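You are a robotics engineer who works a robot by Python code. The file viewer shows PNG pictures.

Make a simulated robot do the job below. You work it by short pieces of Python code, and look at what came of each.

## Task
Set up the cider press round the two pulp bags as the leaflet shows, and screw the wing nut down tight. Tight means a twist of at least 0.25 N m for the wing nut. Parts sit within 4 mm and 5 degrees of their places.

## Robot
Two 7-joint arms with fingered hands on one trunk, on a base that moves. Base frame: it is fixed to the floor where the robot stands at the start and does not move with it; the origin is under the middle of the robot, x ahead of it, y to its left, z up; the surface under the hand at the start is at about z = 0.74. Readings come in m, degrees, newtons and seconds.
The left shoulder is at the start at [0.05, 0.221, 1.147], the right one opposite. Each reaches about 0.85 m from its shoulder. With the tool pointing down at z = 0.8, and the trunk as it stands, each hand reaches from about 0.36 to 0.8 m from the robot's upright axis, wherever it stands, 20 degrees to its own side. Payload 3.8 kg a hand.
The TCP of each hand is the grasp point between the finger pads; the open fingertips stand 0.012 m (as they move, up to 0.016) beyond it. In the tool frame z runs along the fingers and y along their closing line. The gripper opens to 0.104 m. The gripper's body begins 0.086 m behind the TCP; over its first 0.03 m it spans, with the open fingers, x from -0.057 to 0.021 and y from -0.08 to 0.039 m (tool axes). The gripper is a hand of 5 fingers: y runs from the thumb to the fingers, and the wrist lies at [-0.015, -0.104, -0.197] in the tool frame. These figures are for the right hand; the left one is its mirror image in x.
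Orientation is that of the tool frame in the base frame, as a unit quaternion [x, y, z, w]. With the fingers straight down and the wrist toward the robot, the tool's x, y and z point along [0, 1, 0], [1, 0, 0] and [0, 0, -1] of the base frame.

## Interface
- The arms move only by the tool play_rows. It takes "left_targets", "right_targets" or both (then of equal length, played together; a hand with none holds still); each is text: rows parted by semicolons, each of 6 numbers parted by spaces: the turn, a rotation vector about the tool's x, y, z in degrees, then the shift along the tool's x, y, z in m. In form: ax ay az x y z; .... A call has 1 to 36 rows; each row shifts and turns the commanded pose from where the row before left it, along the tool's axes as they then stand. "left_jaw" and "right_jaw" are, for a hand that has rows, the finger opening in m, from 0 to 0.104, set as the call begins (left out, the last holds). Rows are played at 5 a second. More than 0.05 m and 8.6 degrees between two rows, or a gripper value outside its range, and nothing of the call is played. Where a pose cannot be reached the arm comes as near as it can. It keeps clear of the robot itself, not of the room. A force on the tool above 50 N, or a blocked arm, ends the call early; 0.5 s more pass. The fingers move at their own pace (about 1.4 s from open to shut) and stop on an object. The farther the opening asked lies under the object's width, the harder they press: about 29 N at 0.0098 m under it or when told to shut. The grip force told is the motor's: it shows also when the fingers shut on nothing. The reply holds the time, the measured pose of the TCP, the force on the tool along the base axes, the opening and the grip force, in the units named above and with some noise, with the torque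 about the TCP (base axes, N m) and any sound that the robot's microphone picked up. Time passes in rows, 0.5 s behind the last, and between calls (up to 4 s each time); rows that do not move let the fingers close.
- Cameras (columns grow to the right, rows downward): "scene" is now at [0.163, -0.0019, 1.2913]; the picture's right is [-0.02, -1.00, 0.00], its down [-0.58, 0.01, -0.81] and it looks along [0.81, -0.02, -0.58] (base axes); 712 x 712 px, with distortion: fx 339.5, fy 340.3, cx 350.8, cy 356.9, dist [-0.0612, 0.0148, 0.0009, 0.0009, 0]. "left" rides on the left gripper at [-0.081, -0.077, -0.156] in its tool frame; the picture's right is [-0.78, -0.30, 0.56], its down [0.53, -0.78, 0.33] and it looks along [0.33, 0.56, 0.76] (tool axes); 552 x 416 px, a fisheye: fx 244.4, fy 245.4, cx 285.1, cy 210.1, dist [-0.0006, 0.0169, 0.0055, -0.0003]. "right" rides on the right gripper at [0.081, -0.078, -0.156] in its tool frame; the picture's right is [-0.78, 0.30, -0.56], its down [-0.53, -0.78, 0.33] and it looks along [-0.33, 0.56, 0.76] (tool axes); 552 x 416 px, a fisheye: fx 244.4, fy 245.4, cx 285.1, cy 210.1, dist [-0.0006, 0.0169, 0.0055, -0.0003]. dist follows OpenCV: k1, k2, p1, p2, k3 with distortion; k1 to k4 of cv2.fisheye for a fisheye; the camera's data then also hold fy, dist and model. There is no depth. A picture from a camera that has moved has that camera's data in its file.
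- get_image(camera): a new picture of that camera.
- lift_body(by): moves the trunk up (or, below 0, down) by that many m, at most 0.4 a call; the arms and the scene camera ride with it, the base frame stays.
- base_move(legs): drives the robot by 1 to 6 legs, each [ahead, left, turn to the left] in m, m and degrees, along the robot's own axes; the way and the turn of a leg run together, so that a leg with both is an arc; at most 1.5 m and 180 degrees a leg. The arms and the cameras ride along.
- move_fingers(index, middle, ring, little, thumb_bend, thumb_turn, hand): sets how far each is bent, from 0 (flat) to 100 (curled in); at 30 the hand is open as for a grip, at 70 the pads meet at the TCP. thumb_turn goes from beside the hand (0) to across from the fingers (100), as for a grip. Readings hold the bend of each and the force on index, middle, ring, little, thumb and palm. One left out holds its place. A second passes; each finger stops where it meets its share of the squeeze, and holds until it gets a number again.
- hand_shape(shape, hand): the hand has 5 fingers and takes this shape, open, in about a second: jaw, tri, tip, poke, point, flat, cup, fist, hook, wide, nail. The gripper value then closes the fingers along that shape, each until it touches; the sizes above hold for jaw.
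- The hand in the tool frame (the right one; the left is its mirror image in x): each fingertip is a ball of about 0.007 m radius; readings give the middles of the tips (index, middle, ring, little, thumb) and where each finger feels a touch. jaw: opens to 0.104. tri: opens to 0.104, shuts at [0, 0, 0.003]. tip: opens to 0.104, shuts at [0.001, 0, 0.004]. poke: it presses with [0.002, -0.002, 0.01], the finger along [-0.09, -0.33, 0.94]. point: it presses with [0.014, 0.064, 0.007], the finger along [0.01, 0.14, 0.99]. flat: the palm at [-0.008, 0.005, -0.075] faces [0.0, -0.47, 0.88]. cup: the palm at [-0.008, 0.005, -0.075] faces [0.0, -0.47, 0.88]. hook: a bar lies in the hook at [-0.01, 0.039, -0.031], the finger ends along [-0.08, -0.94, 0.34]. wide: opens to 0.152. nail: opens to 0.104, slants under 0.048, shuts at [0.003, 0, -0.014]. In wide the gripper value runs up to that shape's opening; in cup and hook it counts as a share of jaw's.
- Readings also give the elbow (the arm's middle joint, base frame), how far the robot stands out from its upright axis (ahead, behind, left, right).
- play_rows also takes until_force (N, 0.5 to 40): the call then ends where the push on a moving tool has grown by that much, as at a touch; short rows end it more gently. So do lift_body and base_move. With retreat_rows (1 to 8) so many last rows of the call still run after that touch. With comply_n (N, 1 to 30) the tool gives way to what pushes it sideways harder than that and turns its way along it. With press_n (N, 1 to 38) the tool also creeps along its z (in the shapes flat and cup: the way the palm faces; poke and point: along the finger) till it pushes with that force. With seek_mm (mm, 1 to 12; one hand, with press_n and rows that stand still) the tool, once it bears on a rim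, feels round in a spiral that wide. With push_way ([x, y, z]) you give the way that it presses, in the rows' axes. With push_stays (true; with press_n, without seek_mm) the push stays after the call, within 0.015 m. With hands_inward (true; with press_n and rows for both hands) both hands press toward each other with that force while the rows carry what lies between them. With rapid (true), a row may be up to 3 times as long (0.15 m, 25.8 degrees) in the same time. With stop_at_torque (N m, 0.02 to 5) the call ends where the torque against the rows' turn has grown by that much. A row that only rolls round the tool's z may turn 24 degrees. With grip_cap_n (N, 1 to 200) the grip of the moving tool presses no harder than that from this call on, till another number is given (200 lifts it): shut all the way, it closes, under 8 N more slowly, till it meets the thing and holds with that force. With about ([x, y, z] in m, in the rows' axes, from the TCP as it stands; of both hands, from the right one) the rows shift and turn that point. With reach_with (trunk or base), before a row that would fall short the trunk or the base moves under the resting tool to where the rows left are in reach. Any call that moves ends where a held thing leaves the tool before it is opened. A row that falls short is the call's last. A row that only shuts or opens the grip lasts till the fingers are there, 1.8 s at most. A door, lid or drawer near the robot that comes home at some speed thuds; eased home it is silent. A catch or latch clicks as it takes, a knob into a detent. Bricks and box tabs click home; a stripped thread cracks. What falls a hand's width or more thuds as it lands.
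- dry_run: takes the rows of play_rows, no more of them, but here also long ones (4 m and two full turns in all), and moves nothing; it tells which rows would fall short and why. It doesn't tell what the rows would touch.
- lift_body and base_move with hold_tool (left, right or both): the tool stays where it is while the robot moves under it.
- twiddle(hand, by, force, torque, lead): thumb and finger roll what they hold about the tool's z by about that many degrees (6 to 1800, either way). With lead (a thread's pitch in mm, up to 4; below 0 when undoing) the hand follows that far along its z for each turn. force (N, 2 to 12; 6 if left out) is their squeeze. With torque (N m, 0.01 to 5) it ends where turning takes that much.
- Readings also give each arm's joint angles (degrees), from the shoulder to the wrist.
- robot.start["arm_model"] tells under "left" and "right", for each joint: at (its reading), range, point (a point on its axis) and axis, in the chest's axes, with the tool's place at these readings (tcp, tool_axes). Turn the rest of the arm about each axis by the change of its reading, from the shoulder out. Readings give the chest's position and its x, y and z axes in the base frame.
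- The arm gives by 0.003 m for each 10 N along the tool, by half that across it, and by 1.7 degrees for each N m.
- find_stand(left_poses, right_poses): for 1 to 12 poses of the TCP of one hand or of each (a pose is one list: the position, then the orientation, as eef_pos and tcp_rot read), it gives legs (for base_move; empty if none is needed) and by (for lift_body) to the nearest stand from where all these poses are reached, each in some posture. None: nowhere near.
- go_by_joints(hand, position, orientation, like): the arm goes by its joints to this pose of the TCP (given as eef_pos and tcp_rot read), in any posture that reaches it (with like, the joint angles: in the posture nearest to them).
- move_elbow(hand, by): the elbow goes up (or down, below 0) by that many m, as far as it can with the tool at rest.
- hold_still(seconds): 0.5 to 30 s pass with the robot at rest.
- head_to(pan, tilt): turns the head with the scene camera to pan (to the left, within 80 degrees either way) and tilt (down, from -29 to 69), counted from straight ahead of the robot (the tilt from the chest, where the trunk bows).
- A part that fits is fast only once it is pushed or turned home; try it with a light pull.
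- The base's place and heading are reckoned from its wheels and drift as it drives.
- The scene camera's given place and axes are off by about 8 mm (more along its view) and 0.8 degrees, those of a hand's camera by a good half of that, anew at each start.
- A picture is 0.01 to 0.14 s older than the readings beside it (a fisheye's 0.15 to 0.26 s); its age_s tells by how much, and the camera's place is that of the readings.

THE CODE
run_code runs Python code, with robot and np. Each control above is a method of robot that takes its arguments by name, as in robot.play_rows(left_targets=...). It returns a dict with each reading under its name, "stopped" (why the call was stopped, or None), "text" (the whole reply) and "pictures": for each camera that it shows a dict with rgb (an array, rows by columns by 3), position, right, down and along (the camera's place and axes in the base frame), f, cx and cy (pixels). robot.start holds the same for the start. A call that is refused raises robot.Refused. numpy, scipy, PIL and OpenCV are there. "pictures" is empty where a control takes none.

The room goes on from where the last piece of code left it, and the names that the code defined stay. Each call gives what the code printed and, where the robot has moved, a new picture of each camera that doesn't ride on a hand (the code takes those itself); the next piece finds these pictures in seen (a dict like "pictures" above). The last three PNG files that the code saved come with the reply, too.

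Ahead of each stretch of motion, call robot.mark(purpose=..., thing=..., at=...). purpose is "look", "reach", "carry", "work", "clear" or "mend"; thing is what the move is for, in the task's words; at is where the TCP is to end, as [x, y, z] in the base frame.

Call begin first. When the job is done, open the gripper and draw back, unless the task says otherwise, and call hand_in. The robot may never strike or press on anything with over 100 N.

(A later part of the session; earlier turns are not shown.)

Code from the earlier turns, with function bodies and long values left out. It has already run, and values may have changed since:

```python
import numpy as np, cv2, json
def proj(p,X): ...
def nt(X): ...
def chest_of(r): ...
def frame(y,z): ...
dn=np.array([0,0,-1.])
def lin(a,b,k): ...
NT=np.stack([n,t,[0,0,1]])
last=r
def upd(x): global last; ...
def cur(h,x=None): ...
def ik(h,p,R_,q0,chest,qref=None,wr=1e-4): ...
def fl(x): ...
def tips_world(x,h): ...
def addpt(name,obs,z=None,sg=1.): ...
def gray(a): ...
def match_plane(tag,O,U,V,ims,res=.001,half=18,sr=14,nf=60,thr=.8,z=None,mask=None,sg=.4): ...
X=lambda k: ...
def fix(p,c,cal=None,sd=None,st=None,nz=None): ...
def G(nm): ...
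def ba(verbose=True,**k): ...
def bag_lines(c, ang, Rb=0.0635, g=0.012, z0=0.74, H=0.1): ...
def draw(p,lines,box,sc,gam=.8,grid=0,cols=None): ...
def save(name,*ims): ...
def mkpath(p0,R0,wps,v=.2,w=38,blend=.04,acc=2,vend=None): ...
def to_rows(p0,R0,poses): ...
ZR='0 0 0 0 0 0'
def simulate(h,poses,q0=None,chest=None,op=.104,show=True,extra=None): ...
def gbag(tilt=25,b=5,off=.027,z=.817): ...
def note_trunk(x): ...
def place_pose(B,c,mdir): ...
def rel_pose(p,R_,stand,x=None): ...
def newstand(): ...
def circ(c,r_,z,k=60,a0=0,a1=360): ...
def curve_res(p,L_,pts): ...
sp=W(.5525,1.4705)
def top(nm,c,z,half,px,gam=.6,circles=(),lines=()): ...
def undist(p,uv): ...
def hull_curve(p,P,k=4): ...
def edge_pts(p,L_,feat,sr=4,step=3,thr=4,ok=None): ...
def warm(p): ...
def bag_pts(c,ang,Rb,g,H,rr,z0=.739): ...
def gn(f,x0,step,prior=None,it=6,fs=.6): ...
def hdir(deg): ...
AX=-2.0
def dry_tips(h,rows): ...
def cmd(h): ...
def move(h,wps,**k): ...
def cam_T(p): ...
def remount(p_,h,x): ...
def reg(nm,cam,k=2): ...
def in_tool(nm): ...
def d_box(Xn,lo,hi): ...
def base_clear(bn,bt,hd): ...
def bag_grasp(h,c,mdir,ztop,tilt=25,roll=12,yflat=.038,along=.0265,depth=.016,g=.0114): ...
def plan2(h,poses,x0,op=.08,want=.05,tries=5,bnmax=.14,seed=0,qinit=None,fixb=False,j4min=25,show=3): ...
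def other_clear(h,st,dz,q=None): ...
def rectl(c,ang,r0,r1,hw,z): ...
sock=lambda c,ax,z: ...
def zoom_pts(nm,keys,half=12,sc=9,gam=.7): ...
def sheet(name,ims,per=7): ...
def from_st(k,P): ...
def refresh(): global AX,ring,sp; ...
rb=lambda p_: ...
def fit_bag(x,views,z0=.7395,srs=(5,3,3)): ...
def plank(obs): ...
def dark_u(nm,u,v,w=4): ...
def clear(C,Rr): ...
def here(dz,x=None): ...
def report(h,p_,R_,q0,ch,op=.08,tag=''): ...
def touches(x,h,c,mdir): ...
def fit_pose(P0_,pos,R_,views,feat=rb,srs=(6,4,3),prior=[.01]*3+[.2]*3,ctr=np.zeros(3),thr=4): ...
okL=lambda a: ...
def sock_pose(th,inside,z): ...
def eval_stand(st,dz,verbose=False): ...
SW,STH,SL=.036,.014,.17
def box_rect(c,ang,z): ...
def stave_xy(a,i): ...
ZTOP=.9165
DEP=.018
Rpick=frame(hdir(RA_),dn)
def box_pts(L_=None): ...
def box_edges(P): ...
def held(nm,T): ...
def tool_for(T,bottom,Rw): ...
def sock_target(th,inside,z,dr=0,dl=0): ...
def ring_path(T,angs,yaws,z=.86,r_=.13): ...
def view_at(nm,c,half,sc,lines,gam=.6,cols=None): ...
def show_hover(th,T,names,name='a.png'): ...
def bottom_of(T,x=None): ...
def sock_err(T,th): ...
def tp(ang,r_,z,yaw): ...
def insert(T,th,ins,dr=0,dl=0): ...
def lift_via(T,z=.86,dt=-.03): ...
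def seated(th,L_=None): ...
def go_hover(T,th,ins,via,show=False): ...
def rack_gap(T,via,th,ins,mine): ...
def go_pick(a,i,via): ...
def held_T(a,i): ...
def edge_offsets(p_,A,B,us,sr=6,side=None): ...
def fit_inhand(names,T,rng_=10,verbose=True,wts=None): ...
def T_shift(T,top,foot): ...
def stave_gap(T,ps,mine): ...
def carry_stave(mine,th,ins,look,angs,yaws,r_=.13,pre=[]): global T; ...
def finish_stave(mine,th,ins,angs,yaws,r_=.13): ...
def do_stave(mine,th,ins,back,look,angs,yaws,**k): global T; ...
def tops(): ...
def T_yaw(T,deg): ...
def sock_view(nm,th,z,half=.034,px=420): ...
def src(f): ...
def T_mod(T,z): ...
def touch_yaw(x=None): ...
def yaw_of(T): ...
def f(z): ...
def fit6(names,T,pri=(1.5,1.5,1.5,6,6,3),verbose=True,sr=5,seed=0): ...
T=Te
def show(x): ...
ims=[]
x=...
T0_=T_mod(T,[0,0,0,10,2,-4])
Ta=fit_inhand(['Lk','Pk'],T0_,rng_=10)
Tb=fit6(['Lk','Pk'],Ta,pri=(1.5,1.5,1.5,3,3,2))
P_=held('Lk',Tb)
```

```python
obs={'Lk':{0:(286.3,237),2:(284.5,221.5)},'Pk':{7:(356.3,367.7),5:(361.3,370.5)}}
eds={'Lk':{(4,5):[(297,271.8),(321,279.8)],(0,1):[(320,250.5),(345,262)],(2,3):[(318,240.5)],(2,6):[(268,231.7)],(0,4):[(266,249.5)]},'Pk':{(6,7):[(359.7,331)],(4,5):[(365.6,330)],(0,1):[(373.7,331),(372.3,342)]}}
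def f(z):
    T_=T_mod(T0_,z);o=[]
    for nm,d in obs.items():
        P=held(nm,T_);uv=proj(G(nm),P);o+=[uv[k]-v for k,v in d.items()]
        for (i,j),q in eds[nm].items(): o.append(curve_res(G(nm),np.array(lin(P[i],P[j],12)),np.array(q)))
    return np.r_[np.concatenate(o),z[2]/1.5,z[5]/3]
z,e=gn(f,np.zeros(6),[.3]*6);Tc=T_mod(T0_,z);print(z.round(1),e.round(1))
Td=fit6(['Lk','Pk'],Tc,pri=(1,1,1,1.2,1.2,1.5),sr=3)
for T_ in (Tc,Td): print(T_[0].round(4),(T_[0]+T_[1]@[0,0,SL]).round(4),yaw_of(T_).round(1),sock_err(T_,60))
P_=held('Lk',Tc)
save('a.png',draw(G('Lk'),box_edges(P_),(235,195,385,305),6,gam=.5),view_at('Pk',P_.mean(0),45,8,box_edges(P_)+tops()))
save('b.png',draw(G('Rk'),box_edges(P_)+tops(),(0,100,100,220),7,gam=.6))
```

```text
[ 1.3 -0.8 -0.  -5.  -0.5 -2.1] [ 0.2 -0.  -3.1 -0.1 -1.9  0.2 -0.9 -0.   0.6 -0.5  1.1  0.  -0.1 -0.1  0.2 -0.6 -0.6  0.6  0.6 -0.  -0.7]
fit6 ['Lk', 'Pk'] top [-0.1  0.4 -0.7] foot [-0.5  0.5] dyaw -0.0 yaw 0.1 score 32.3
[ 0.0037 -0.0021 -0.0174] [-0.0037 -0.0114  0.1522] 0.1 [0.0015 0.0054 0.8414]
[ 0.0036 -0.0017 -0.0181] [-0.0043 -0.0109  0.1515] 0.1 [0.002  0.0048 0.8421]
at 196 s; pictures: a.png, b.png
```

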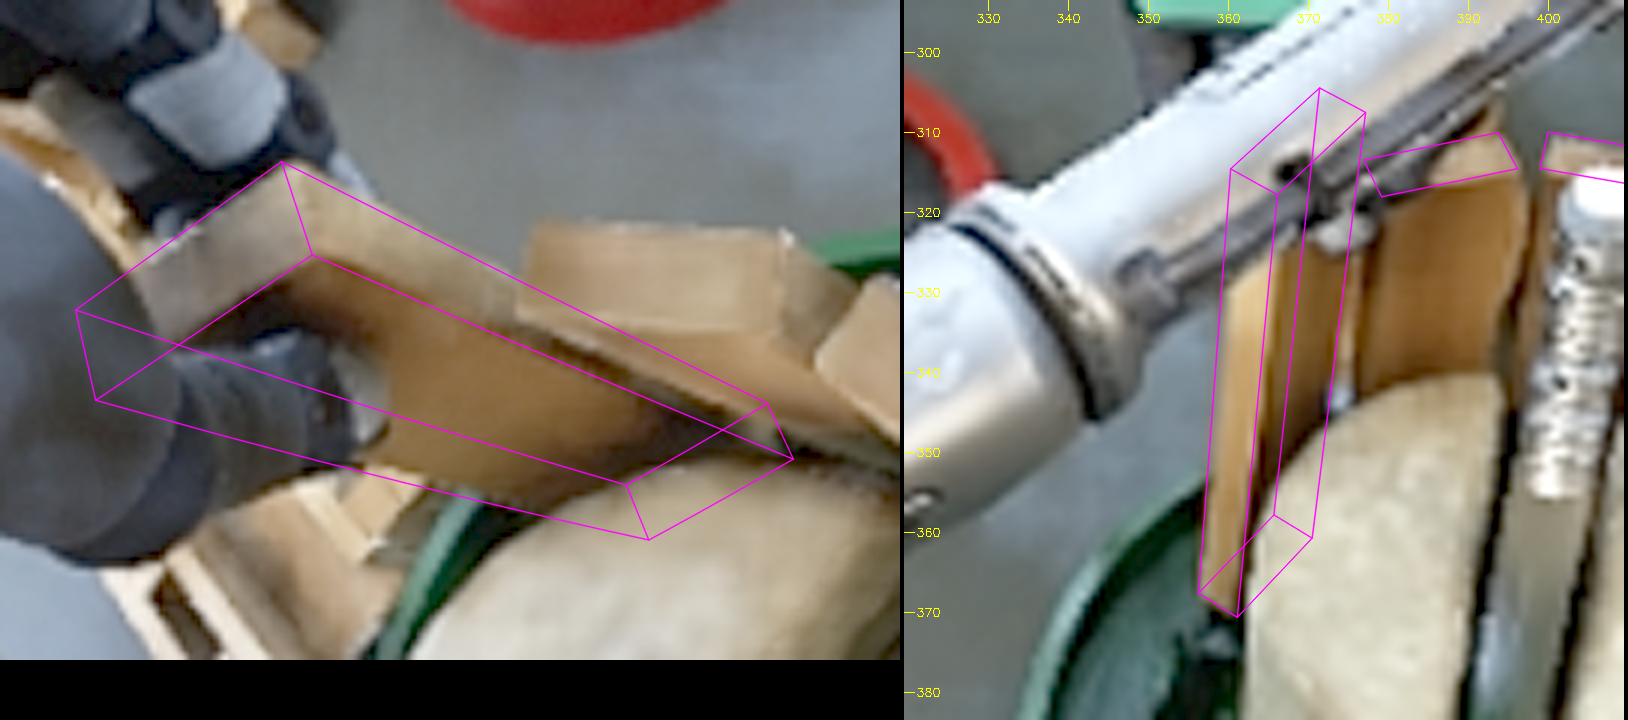

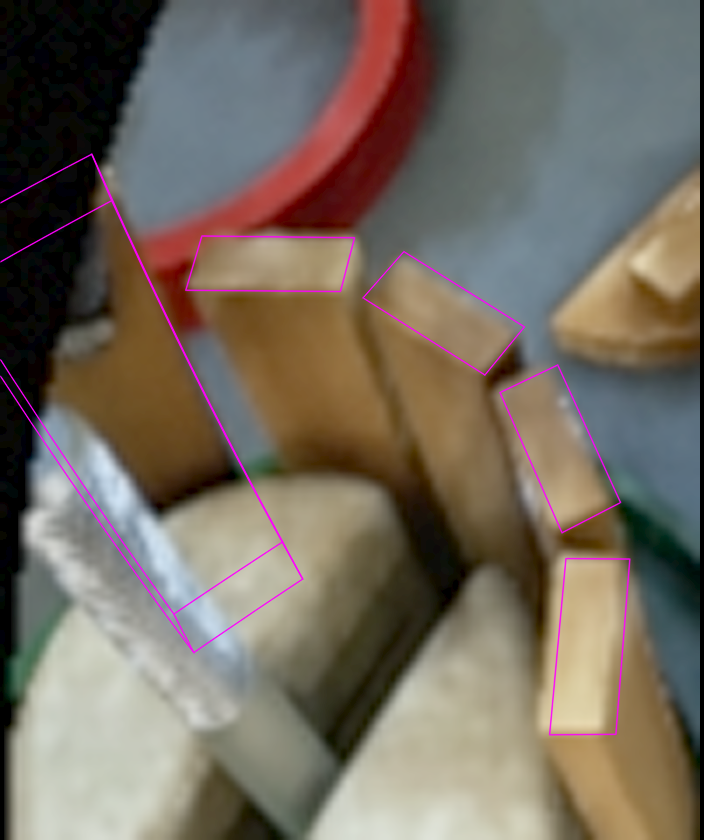

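```python
def seated(th): 
    b,Rw=sock_target(th,'thumb',.809);return (box_pts()-[0,0,SL])@Rw.T+b
reg('Rk','right',4)
def offs(nm,P,i,j,us,sr=3):
    o_,L_=edge_offsets(G(nm),P[i],P[j],us,sr=sr);return [(np.round(l[0]).tolist(),round(float(o_[l[2].argmax()]),2)) for l in L_],L_[0][1].round(2)
print('held far edge',offs('Rk',held('Lk',Tc),0,1,np.linspace(.3,.7,5)))
print('30 near edge',offs('Rk',seated(30),4,5,np.linspace(.1,.5,5)))
print('30 far edge',offs('Rk',seated(30),0,1,np.linspace(.1,.5,5),2))
print('-60 near edge',offs('Rk',seated(-60),0,1,np.linspace(.1,.8,5),2),offs('Rk',seated(-60),2,3,np.linspace(.1,.8,5),2))
for d in (0,.002,.004): print(proj(G('Rk'),held('Lk',Tc)[1]+hdir(AX+150)*d).round(2),proj(G('Pk'),held('Lk',Tc)[5]+hdir(AX+150)*d).round(2))
L_=box_edges(held('Lk',Tc))+[seated(30)[[4,5]],seated(30)[[0,1]]]+tops()
save('a.png',draw(G('Rk'),L_,(0,110,80,200),9,gam=.6),draw(G('Rk'),[],(0,110,80,200),9,gam=.6,grid=10))
```

```text
held far edge ([([25.0, 148.0], 0.0), ([28.0, 154.0], -0.25), ([31.0, 160.0], 0.25), ([33.0, 165.0], 0.5), ([36.0, 170.0], -2.5)], array([-0.9 ,  0.44]))
30 near edge ([([29.0, 147.0], -1.75), ([32.0, 153.0], -1.25), ([35.0, 159.0], -1.5), ([38.0, 164.0], -1.25), ([41.0, 169.0], -2.25)], array([-0.89,  0.45]))
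30 far edge ([([51.0, 147.0], 0.0), ([53.0, 153.0], 0.25), ([55.0, 159.0], -2.0), ([57.0, 164.0], -2.0), ([59.0, 169.0], -2.0)], array([-0.93,  0.37]))
-60 near edge ([([80.0, 209.0], 0.75), ([84.0, 216.0], 1.0), ([87.0, 221.0], 0.75), ([89.0, 227.0], 1.0), ([92.0, 231.0], 0.75)], array([-0.89,  0.45])) ([([89.0, 209.0], 2.0), ([92.0, 215.0], 1.5), ([95.0, 221.0], -2.0), ([97.0, 226.0], -2.0), ([99.0, 231.0], 0.0)], array([-0.92,  0.38]))
[[ 42.75 182.23]] [[361.16 370.68]]
[[ 41.89 182.7 ]] [[360.58 371.19]]
[[ 41.02 183.18]] [[359.99 371.69]]
at 196 s; pictures: a.png
```

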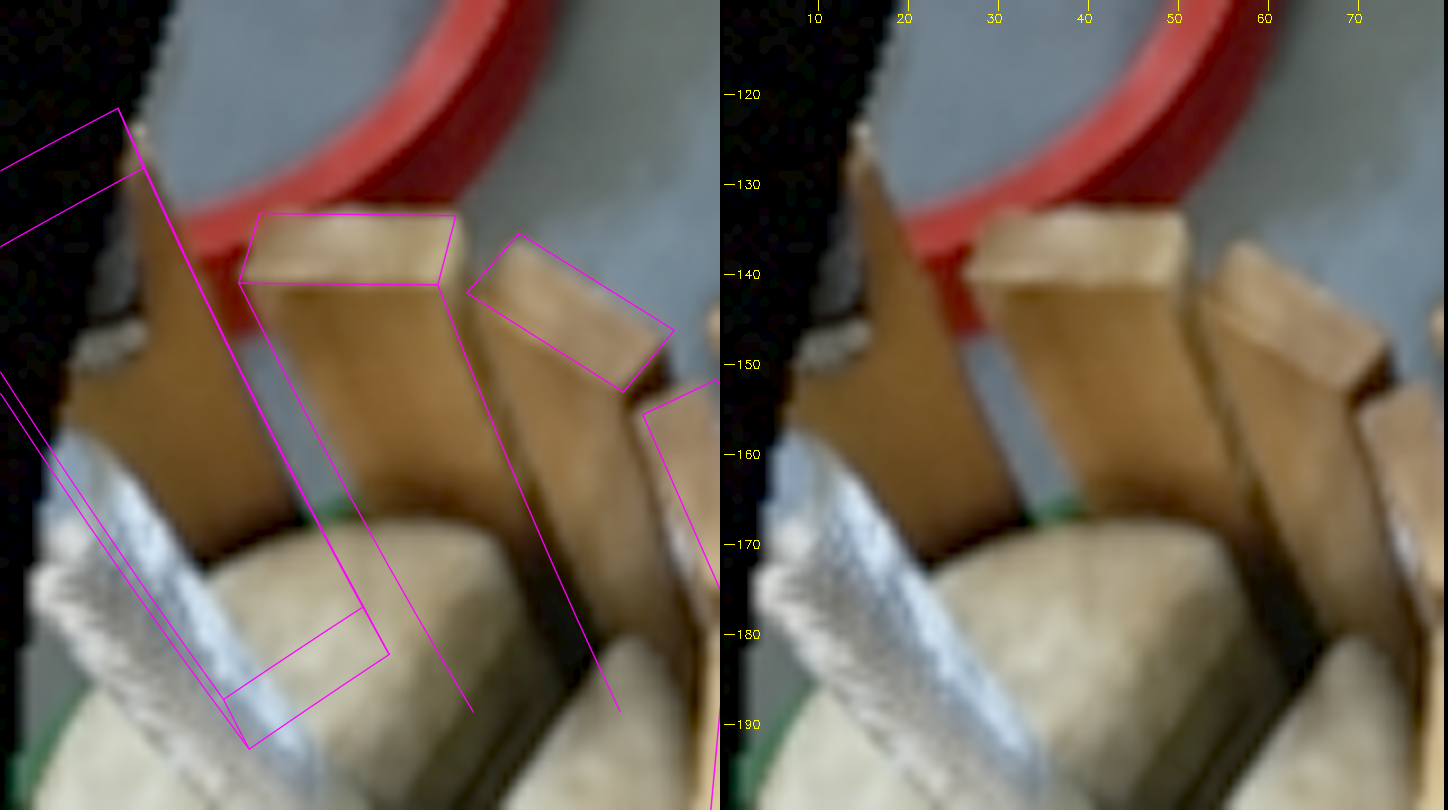

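```python
c_=sp*[1,1,0]
save('a.png',top('Lk',c_,.979,.11,800,lines=tops()),top('Pk',c_,.979,.11,800,lines=tops()))
save('b.png',top('Rk',c_,.979,.11,800,lines=tops()),top('Pk',c_,.832,.11,800,lines=[rectl(sp,AX+k,.0885-.009,.0885+.009,.02,.832) for k in range(0,360,30)],gam=.45))
```

```text
at 196 s; pictures: a.png, b.png
```

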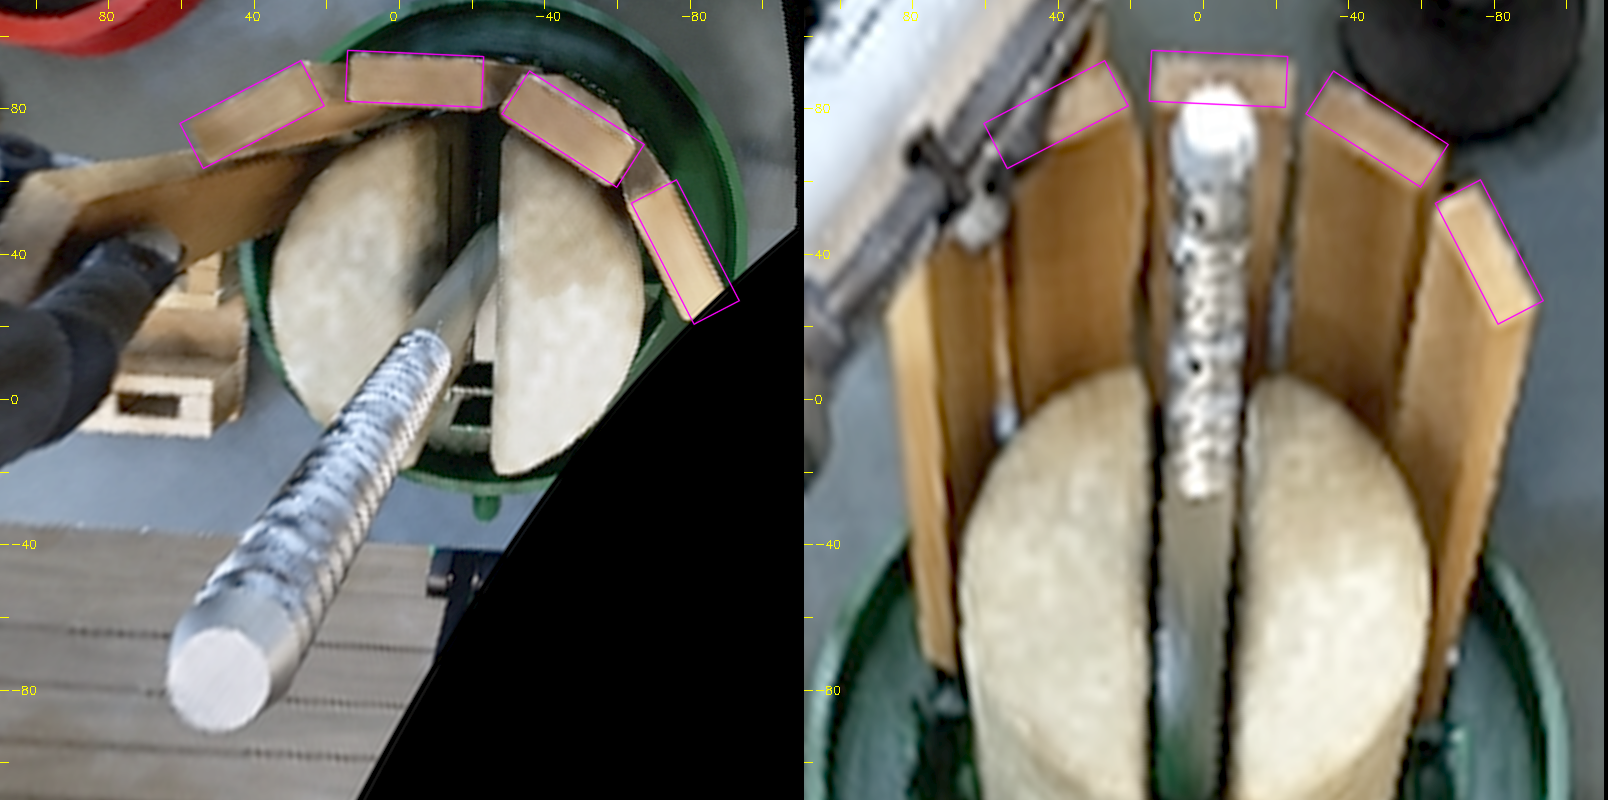

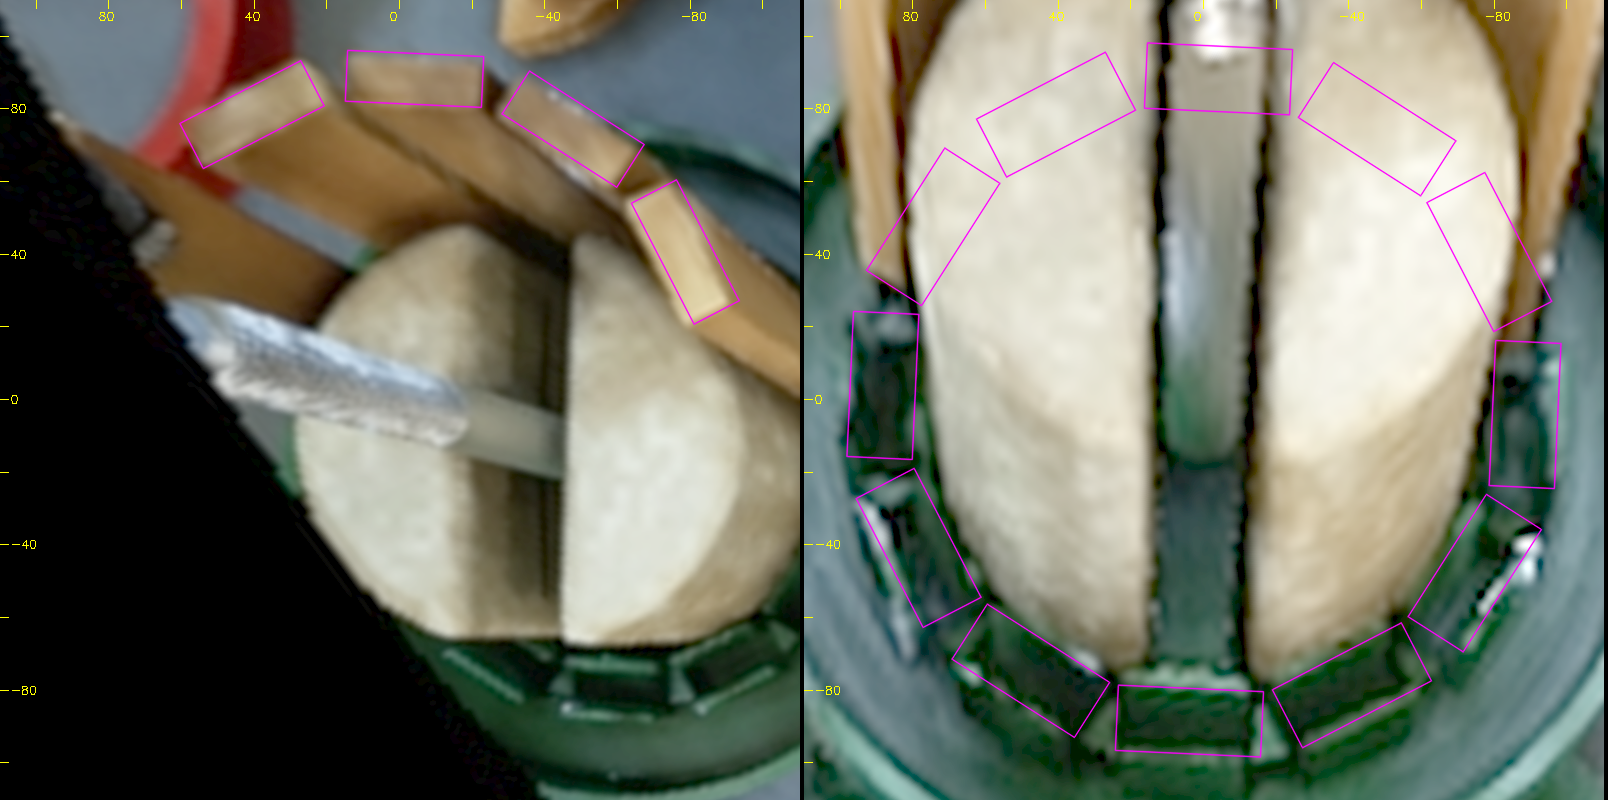

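```python
T=Tc
tg=tool_for(T,sp+hdir(AX+63)*.13+[0,0,.85],frame(hdir(AX+60),dn))
p0,Rr0=cmd('left');ps=mkpath(p0,Rr0,[tg],.08);simulate('left',ps,op=.014);print(stave_gap(T,ps,('B',2)))
robot.mark(purpose='mend',thing='stave',at=fl(tg[0]))
x=move('left',[tg],v=.08,start=(p0,Rr0),quiet=True);show(x)
reg('Lk','left',2);reg('Pk','scene',2)
Ta=fit6(['Lk'],T,pri=(1.5,1.5,1.5,4,3,2));Tb=fit6(['Lk','Pk'],T,pri=(1.5,1.5,1.5,4,3,2));Td=fit_inhand(['Lk'],T,rng_=6)
for T_ in (T,Ta,Tb,Td): print(T_[0].round(4),(T_[0]+T_[1]@[0,0,SL]).round(4),yaw_of(T_).round(1))
Pb=held('Lk',Tb)
save('a.png',draw(G('Lk'),box_edges(Pb),(235,195,385,305),6,gam=.6),view_at('Pk',Pb.mean(0),45,8,box_edges(Pb)))
```

```text
sim 5 rows; end q [  42.    6.  -34.   66.  -15. -102.   85.] err 0.0 clear leaf/wall/table/spindle [0.116 0.351 0.244 0.026]
(np.float64(0.0102), np.float64(0.2539))
197.4 [68.0, 68.0, 100.0, 100.0, 65.0, 100.0] [7.7, 4.5, 0.1, 0.0, 12.1, 0.0] [[-0.009, 0.0039, 0.0045], [0.0079, 0.004, 0.0045], [-0.0002, -0.0113, 0.0033]] [0.3, -0.1, -0.2]
fit6 ['Lk'] top [-1.4 -0.1  0.5] foot [2.9 0.5] dyaw -0.4 yaw -0.2 score 21.6
fit6 ['Lk', 'Pk'] top [-1.8 -0.6 -0.2] foot [2.3 0. ] dyaw -0.2 yaw -0.1 score 34.2
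in hand ['Lk'] top [-1.8 -0.5] foot [2.8 0.2] score 20.1
[ 0.0037 -0.0021 -0.0174] [-0.0037 -0.0114  0.1522] 0.1
[ 0.0023 -0.0023 -0.0169] [-0.0008 -0.0109  0.1529] -0.2
[ 0.0018 -0.0028 -0.0175] [-0.0014 -0.0114  0.1522] -0.1
[ 0.0019 -0.0026 -0.0174] [-0.001  -0.0111  0.1524] 0.1
at 197 s; pictures: scene, a.png
```

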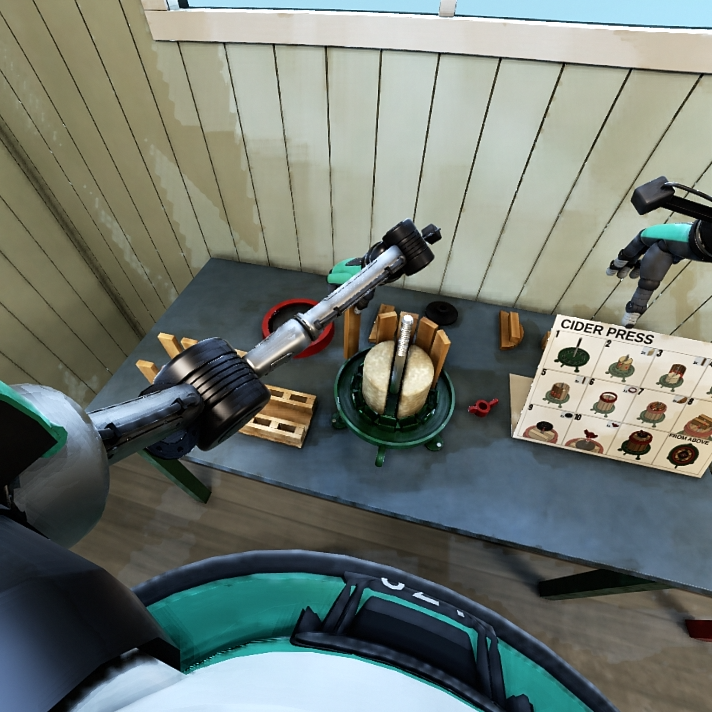

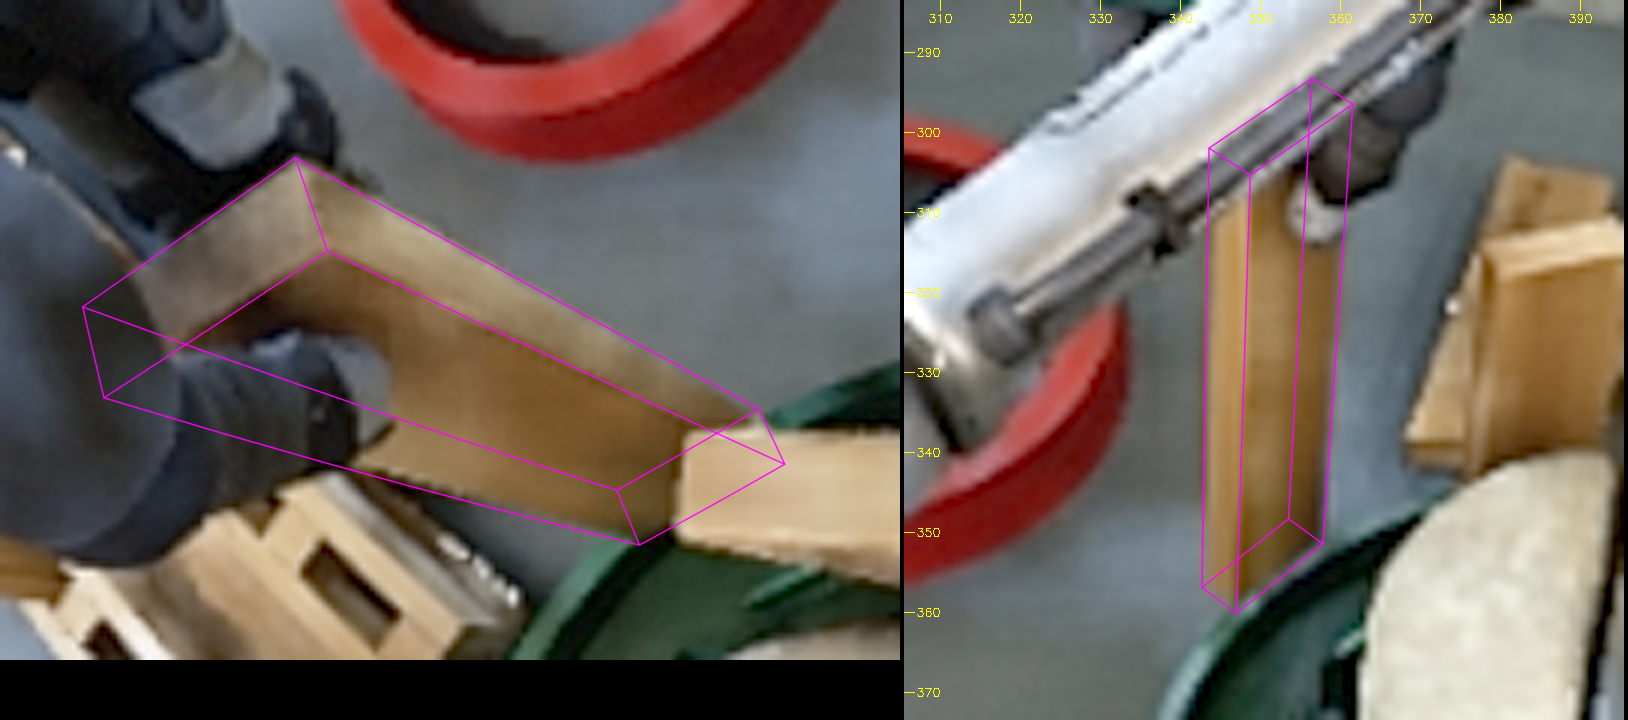

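```python
T=T_mod(Tb,[0,0,0,.25,.2,0])
robot.mark(purpose='carry',thing='stave',at=fl(tool_for(T,*sock_target(60,'thumb',.809))[0]))
ok=finish_stave(('B',2),60,'thumb',[],[]);show(last);print(ok)
reg('Lk','left',2);reg('Pk','scene',2)
P_=held('Lk',T)
save('a.png',draw(G('Lk'),box_edges(P_),(235,195,385,305),6,gam=.6),view_at('Pk',P_.mean(0),45,8,box_edges(P_)))
```

```text
sim 5 rows; end q [  40.    2.  -36.   67.  -17. -103.   89.] err 0.0 clear leaf/wall/table/spindle [0.116 0.354 0.242 0.026]
gap (np.float64(0.006), np.float64(0.2535)) hover [-0.0013  0.0016  0.8404] [0.9, 0.1, 0.2] [40.5, 2.7, -36.7, 67.0, -15.4, -103.1, 89.3]
inserted 60 [ 0.0009 -0.0002  0.809 ] [-0.3, 0.3, 0.4] [7.6, 5.3, 0.1, 0.1, 13.1, 0.0] stopped in row 8 (le
201.1 [67.0, 69.0, 100.0, 100.0, 64.0, 100.0] [7.6, 5.3, 0.1, 0.1, 13.1, 0.0] [[-0.0083, 0.0045, 0.005], [0.0084, 0.0041, 0.0038], [-0.0013, -0.01, 0.0033]] [-0.3, 0.3, 0.4]
True
at 201 s; pictures: scene, a.png
```

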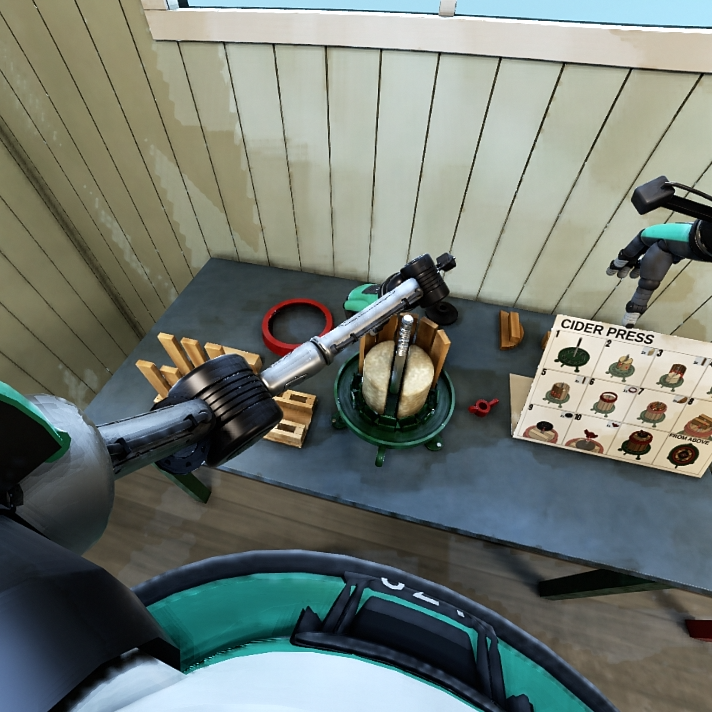

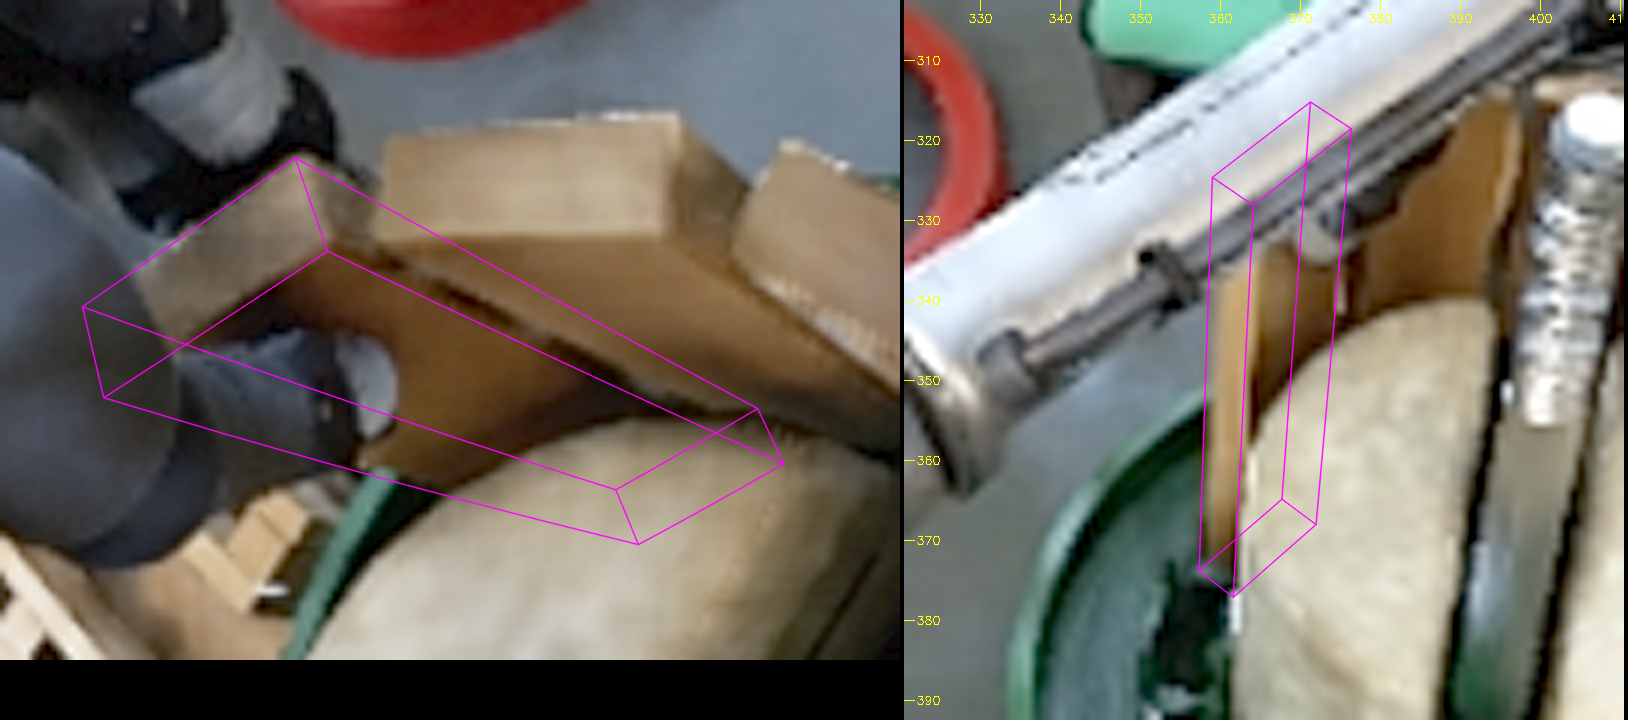

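```python
def go_pick(a,i,via,cap=12,rise=.05):
    p0,Rr0=cmd('left');pk=stave_xy(a,i)+[0,0,ZTOP-DEP-.0005]
    wps=[(p0+[0,0,rise],Rr0)]+via+[(pk+[0,0,.055],Rpick),(pk,Rpick)];v=[.12]+[.22]*(len(via)+1)+[.09]
    ps=mkpath(p0,Rr0,wps,v,w=41);Q=simulate('left',ps[2:],op=.036)
    rows=[ZR]+to_rows(p0,Rr0,ps)
    robot.mark(purpose='reach',thing='stave',at=fl(pk))
    assert len(rows)<=36,len(rows)
    x=upd(robot.play_rows(left_targets=';'.join(rows),left_jaw=.036));assert not x['stopped'],x['stopped']
    e=cur('left')[0]-pk;print('at stave',a,i,(NT@e*1e3).round(1),x['left_contact_force'],x['left_joint angles'])
    assert np.linalg.norm(e)<.004 and max(x['left_finger forces'])<1
    x=upd(robot.play_rows(left_targets=ZR,left_jaw=0.0,grip_cap_n=cap))
    return held_T(a,i)
def foot_of(T): return T[0]+T[1]@[0,0,SL]
def measure_held(T,cams=('Lk','Pk')):
    reg('Lk','left',2);reg('Pk','scene',1)
    Ta=fit_inhand(['Lk'],T);Tb=fit6(['Lk'],Ta,pri=(1,1,1,2,2,2),sr=4);Tc=fit6(list(cams),Ta,pri=(1,1,1,2,2,2),sr=4)
    print('feet',[(foot_of(a)[:2]*1e3).round(1) for a in (T,Ta,Tb,Tc)])
    P=held('Lk',Tc);save('a.png',draw(G('Lk'),box_edges(P),(235,195,385,305),5,gam=.6),view_at('Pk',P.mean(0),45,6,box_edges(P)))
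    return Tc,max(np.linalg.norm((foot_of(a)-foot_of(Tc))[:2]) for a in (Ta,Tb))
def carry_wps(T,p0,Rr0,via): return [(p0+[0,0,.072],Rr0)]+[tool_for(T,sp+hdir(AX+a)*r_+[0,0,z_],frame(hdir(AX+y),dn)) for a,r_,z_,y in via]
def carry_to_look(mine,th,ins,via,dry=False,start=None,T_=None,q0=None):
    T_=T if T_ is None else T_
    p0,Rr0=cmd('left') if start is None else start;wps=carry_wps(T_,p0,Rr0,via);v=[.12]+[.2]*(len(wps)-1)
    ps=mkpath(p0,Rr0,wps,v,w=41);Q=simulate('left',ps,op=.014,q0=q0);g=stave_gap(T_,ps[3:],mine);print('gap',g,'q range',Q.min(0).round(),Q.max(0).round())
    if dry: return Q
    assert g[0]>.008 and g[1]>.012,g
    robot.mark(purpose='carry',thing='stave',at=fl(tool_for(T_,*sock_target(th,ins,.809))[0]))
    x=move('left',wps,v=v,w=41,start=(p0,Rr0),quiet=True);assert not x['stopped'],x['stopped'];show(x)
def dry_stave(mine,th,ins,via):
    pk=stave_xy(*mine)+[0,0,ZTOP-DEP-.0005];T_=(np.array([0,0,-DEP]),np.eye(3));q,e=ik('left',pk,Rpick,np.array(last['left_joint angles']),chest_of(last))
    Q=carry_to_look(mine,th,ins,via,True,(pk,Rpick),T_,q);a=carry_wps(T_,pk,Rpick,via)[-1]
    ps=mkpath(*a,[tool_for(T_,*sock_target(th,ins,z_)) for z_ in (.841,.809)],.05);simulate('left',ps,q0=Q[-1],op=.036);print(stave_gap(T_,ps[:-3],mine))
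print([(k,nt(stave_xy(*k)-sp).round(3)) for k in [('F',2),('B',3),('F',5)]],DEP)
via=[(165,.145,.858,-40),(210,.135,.858,-70),(255,.118,.852,-90)]
dry_stave(('F',2),-90,'thumb',via)
```

```text
[(('F', 2), array([-0.112,  0.347,  0.   ])), (('B', 3), array([-0.029,  0.402,  0.   ])), (('F', 5), array([-0.102,  0.527,  0.   ]))] 0.018
sim 19 rows; end q [ 56.  15. -64.  68.  80. -63. -46.] err 0.0 clear leaf/wall/table/spindle [-0.008  0.427  0.153  0.052]
gap (np.float64(0.0226), np.float64(0.0326)) q range [ 14.  15. -67.  68.  15. -63. -46.] [ 56.  94. -55. 129.  80. -28.  78.]
sim 10 rows; end q [ 55.  12. -63.  54.  83. -61. -58.] err 0.0 clear leaf/wall/table/spindle [0.178 0.401 0.209 0.004]
(np.float64(0.006), np.float64(0.464))
at 201 s; pictures: none, as the robot has not moved
```

```python
T=go_pick('F',2,[])
carry_to_look(('F',2),-90,'thumb',via)
T,d=measure_held(T);print(d)
```

```text
sim 13 rows; end q [-30.  63.  -3. 109.  28. -36.  41.] err 0.0 clear leaf/wall/table/spindle [-0.01   0.379  0.146  0.035]
at stave F 2 [ 1.5  0.6 -0.6] [-0.2, 0.3, 0.0] [-29.2, 67.0, -6.0, 109.3, 26.5, -34.6, 46.9]
Traceback (most recent call last):
  File "code108", line 1, in <module>
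    T=go_pick('F',2,[])
  File "code107", line 12, in go_pick
    return held_T(a,i)
  File "code79", line 15, in held_T
    x=last;pg_,Rg_=cur('left');tc=x['left_touch'];wd=(tc[0][1]+tc[1][1])/2-tc[4][1];mid=((tc[0][1]+tc[1][1])/2+tc[4][1])/2
                                                      ~~~~~^^^
TypeError: 'NoneType' object is not subscriptable
at 207 s; pictures: scene
```

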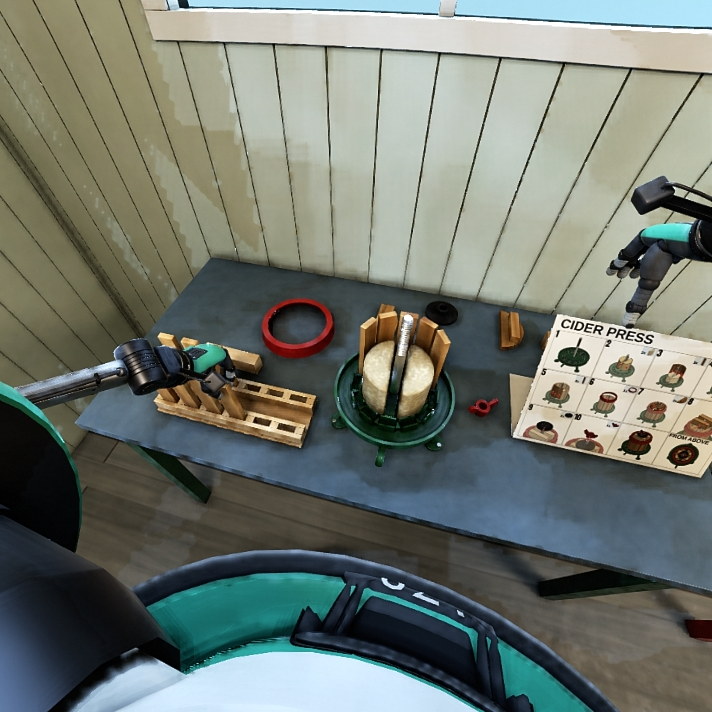

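```python
show(last);print(last['left_fingertips'],last['left_gripper_width'],last['left_grip_force'])
reg('Lk','left',2)
pg_,Rg_=cur('left');T=(Rg_.T@(stave_xy('F',2)+[0,0,ZTOP]-pg_),Rg_.T@Rpick);print(T[0])
save('a.png',draw(G('Lk'),box_edges(held('Lk',T)),(215,175,385,305),6,gam=.6))
```

```text
207.3 [70.0, 69.0, 95.0, 96.0, 62.0, 100.0] [0.0, 1.2, 0.0, 0.0, 1.0, 0.0] [None, [0.0091, 0.0022, 0.005], [0.0005, -0.0129, 0.0032]] [0.3, -0.6, 0.9]
[[-0.0088, 0.0079, 0.0034], [0.009, 0.0077, 0.0037], [0.0245, -0.0063, -0.0555], [0.0364, -0.0078, -0.061], [-0.0005, -0.0208, 0.0029]] 0.0113 4.4
[-0.0007 -0.0014 -0.0188]
at 207 s; pictures: a.png
```

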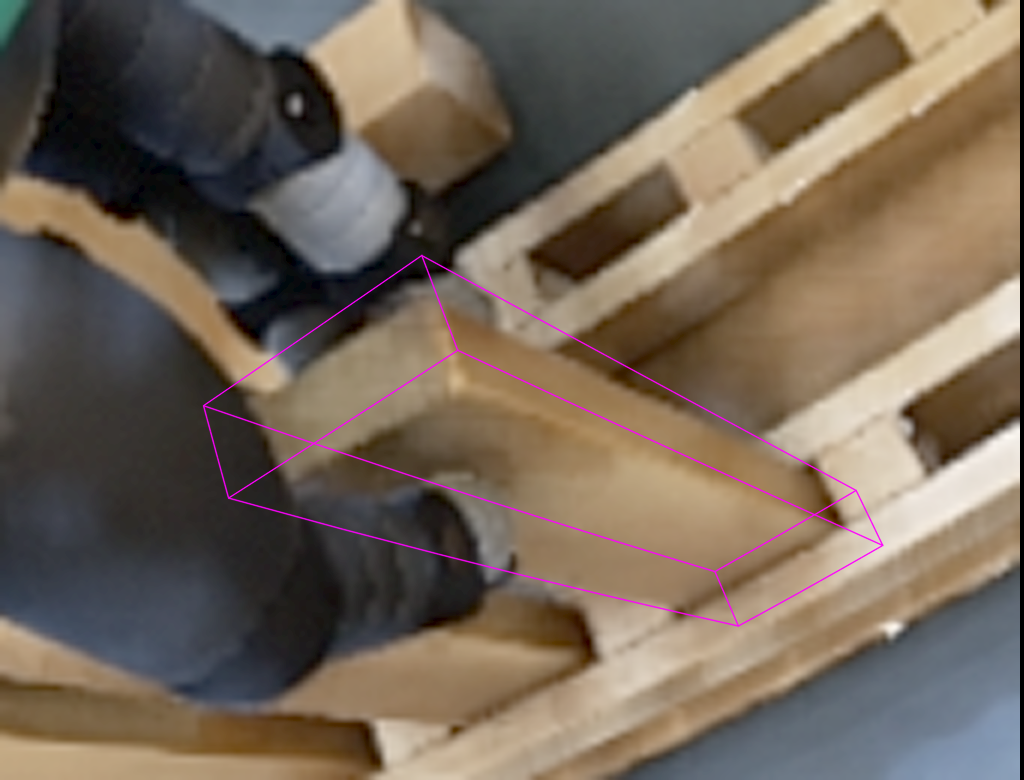

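```python
x=upd(robot.play_rows(left_targets=ZR));show(x);print(x['left_grip_force'],x['left_fingertips'])
```

```text
208.0 [70.0, 70.0, 99.0, 100.0, 63.0, 100.0] [5.6, 5.4, 0.1, 0.0, 10.9, 0.1] [[-0.0072, 0.0035, 0.0032], [0.0086, 0.0025, 0.0039], [0.0004, -0.0111, 0.0031]] [0.6, -0.3, 0.4]
12.3 [[-0.0071, 0.0082, 0.0032], [0.009, 0.0077, 0.0037], [0.025, -0.0063, -0.0609], [0.0361, -0.0075, -0.066], [0.0002, -0.016, 0.0034]]
at 208 s; pictures: scene
```

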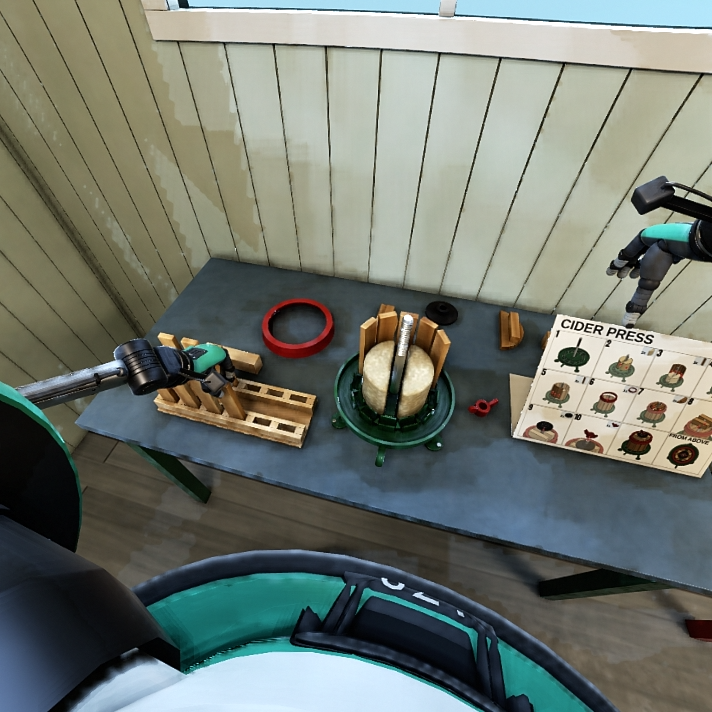

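```python
T=held_T('F',2)
carry_to_look(('F',2),-90,'thumb',via)
T,d=measure_held(T);print(d)
```

```text
grip 0.0141 mid -0.004 T [-0.0007 -0.0014 -0.0189] [5.6, 5.4, 0.1, 0.0, 10.9, 0.1]
sim 19 rows; end q [ 47.   9. -49.  68.  66. -71. -48.] err 0.0 clear leaf/wall/table/spindle [-0.008  0.428  0.152  0.052]
gap (np.float64(0.0226), np.float64(0.0338)) q range [-45.   9. -49.  68.  27. -71. -48.] [ 47.  74.  14. 129.  66. -35.  48.]
212.3 [70.0, 70.0, 100.0, 100.0, 64.0, 100.0] [5.3, 5.7, 0.0, 0.0, 11.0, 0.1] [[-0.0074, 0.0032, 0.0037], [0.0085, 0.0034, 0.004], [0.0009, -0.0108, 0.0038]] [0.0, 0.4, -0.8]
in hand ['Lk'] top [ 0.5 -2. ] foot [ 5.2 -1.5] score 23.4
fit6 ['Lk'] top [ 0.3 -0.4  0.1] foot [-0.  -0.1] dyaw 0.6 yaw 0.6 score 25.8
fit6 ['Lk', 'Pk'] top [ 0.3 -0.4  0.1] foot [-0.   0.1] dyaw 0.6 yaw 0.5 score 38.5
feet [array([-0.7, -1.4]), array([ 4.6, -2.9]), array([ 4.6, -3. ]), array([ 4.6, -2.8])]
0.00020163786570929538
at 212 s; pictures: scene, a.png
```

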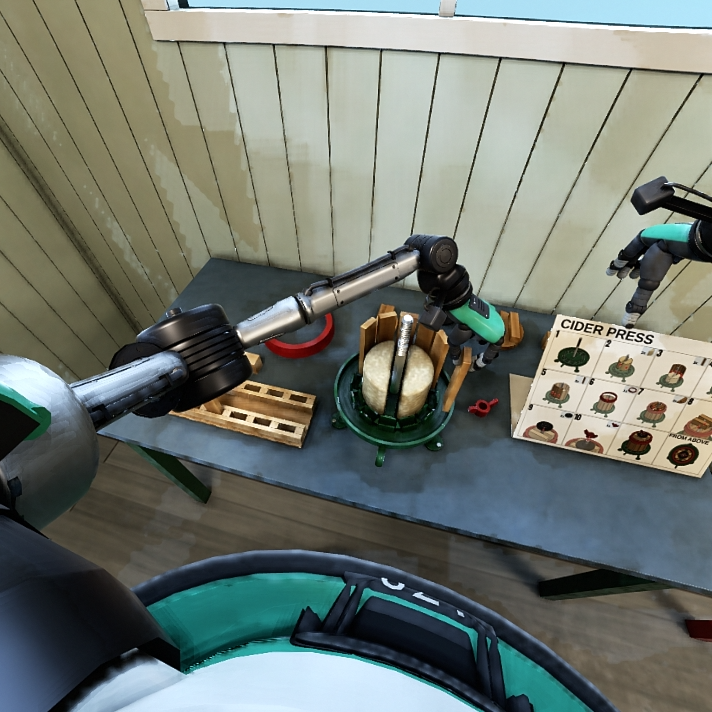

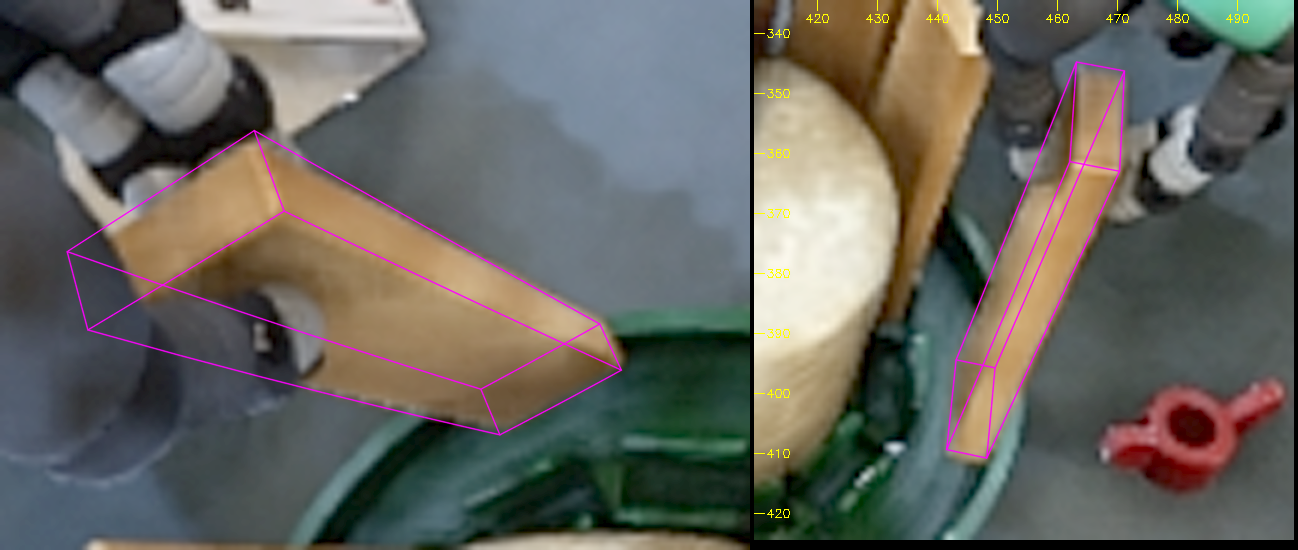

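```python
def socks(z=.82,hw=.02,hr=.008,ks=range(0,360,30)): return [rectl(sp,AX+k,.0885-hr,.0885+hr,hw,z) for k in ks]
c_=sp*[1,1,0]+hdir(AX-115)*.08
save('a.png',top('Lk',c_,.82,.065,750,lines=socks(),gam=.45),top('Lk',c_,.82,.065,750,gam=.45))
```

```text
at 212 s; pictures: a.png
```

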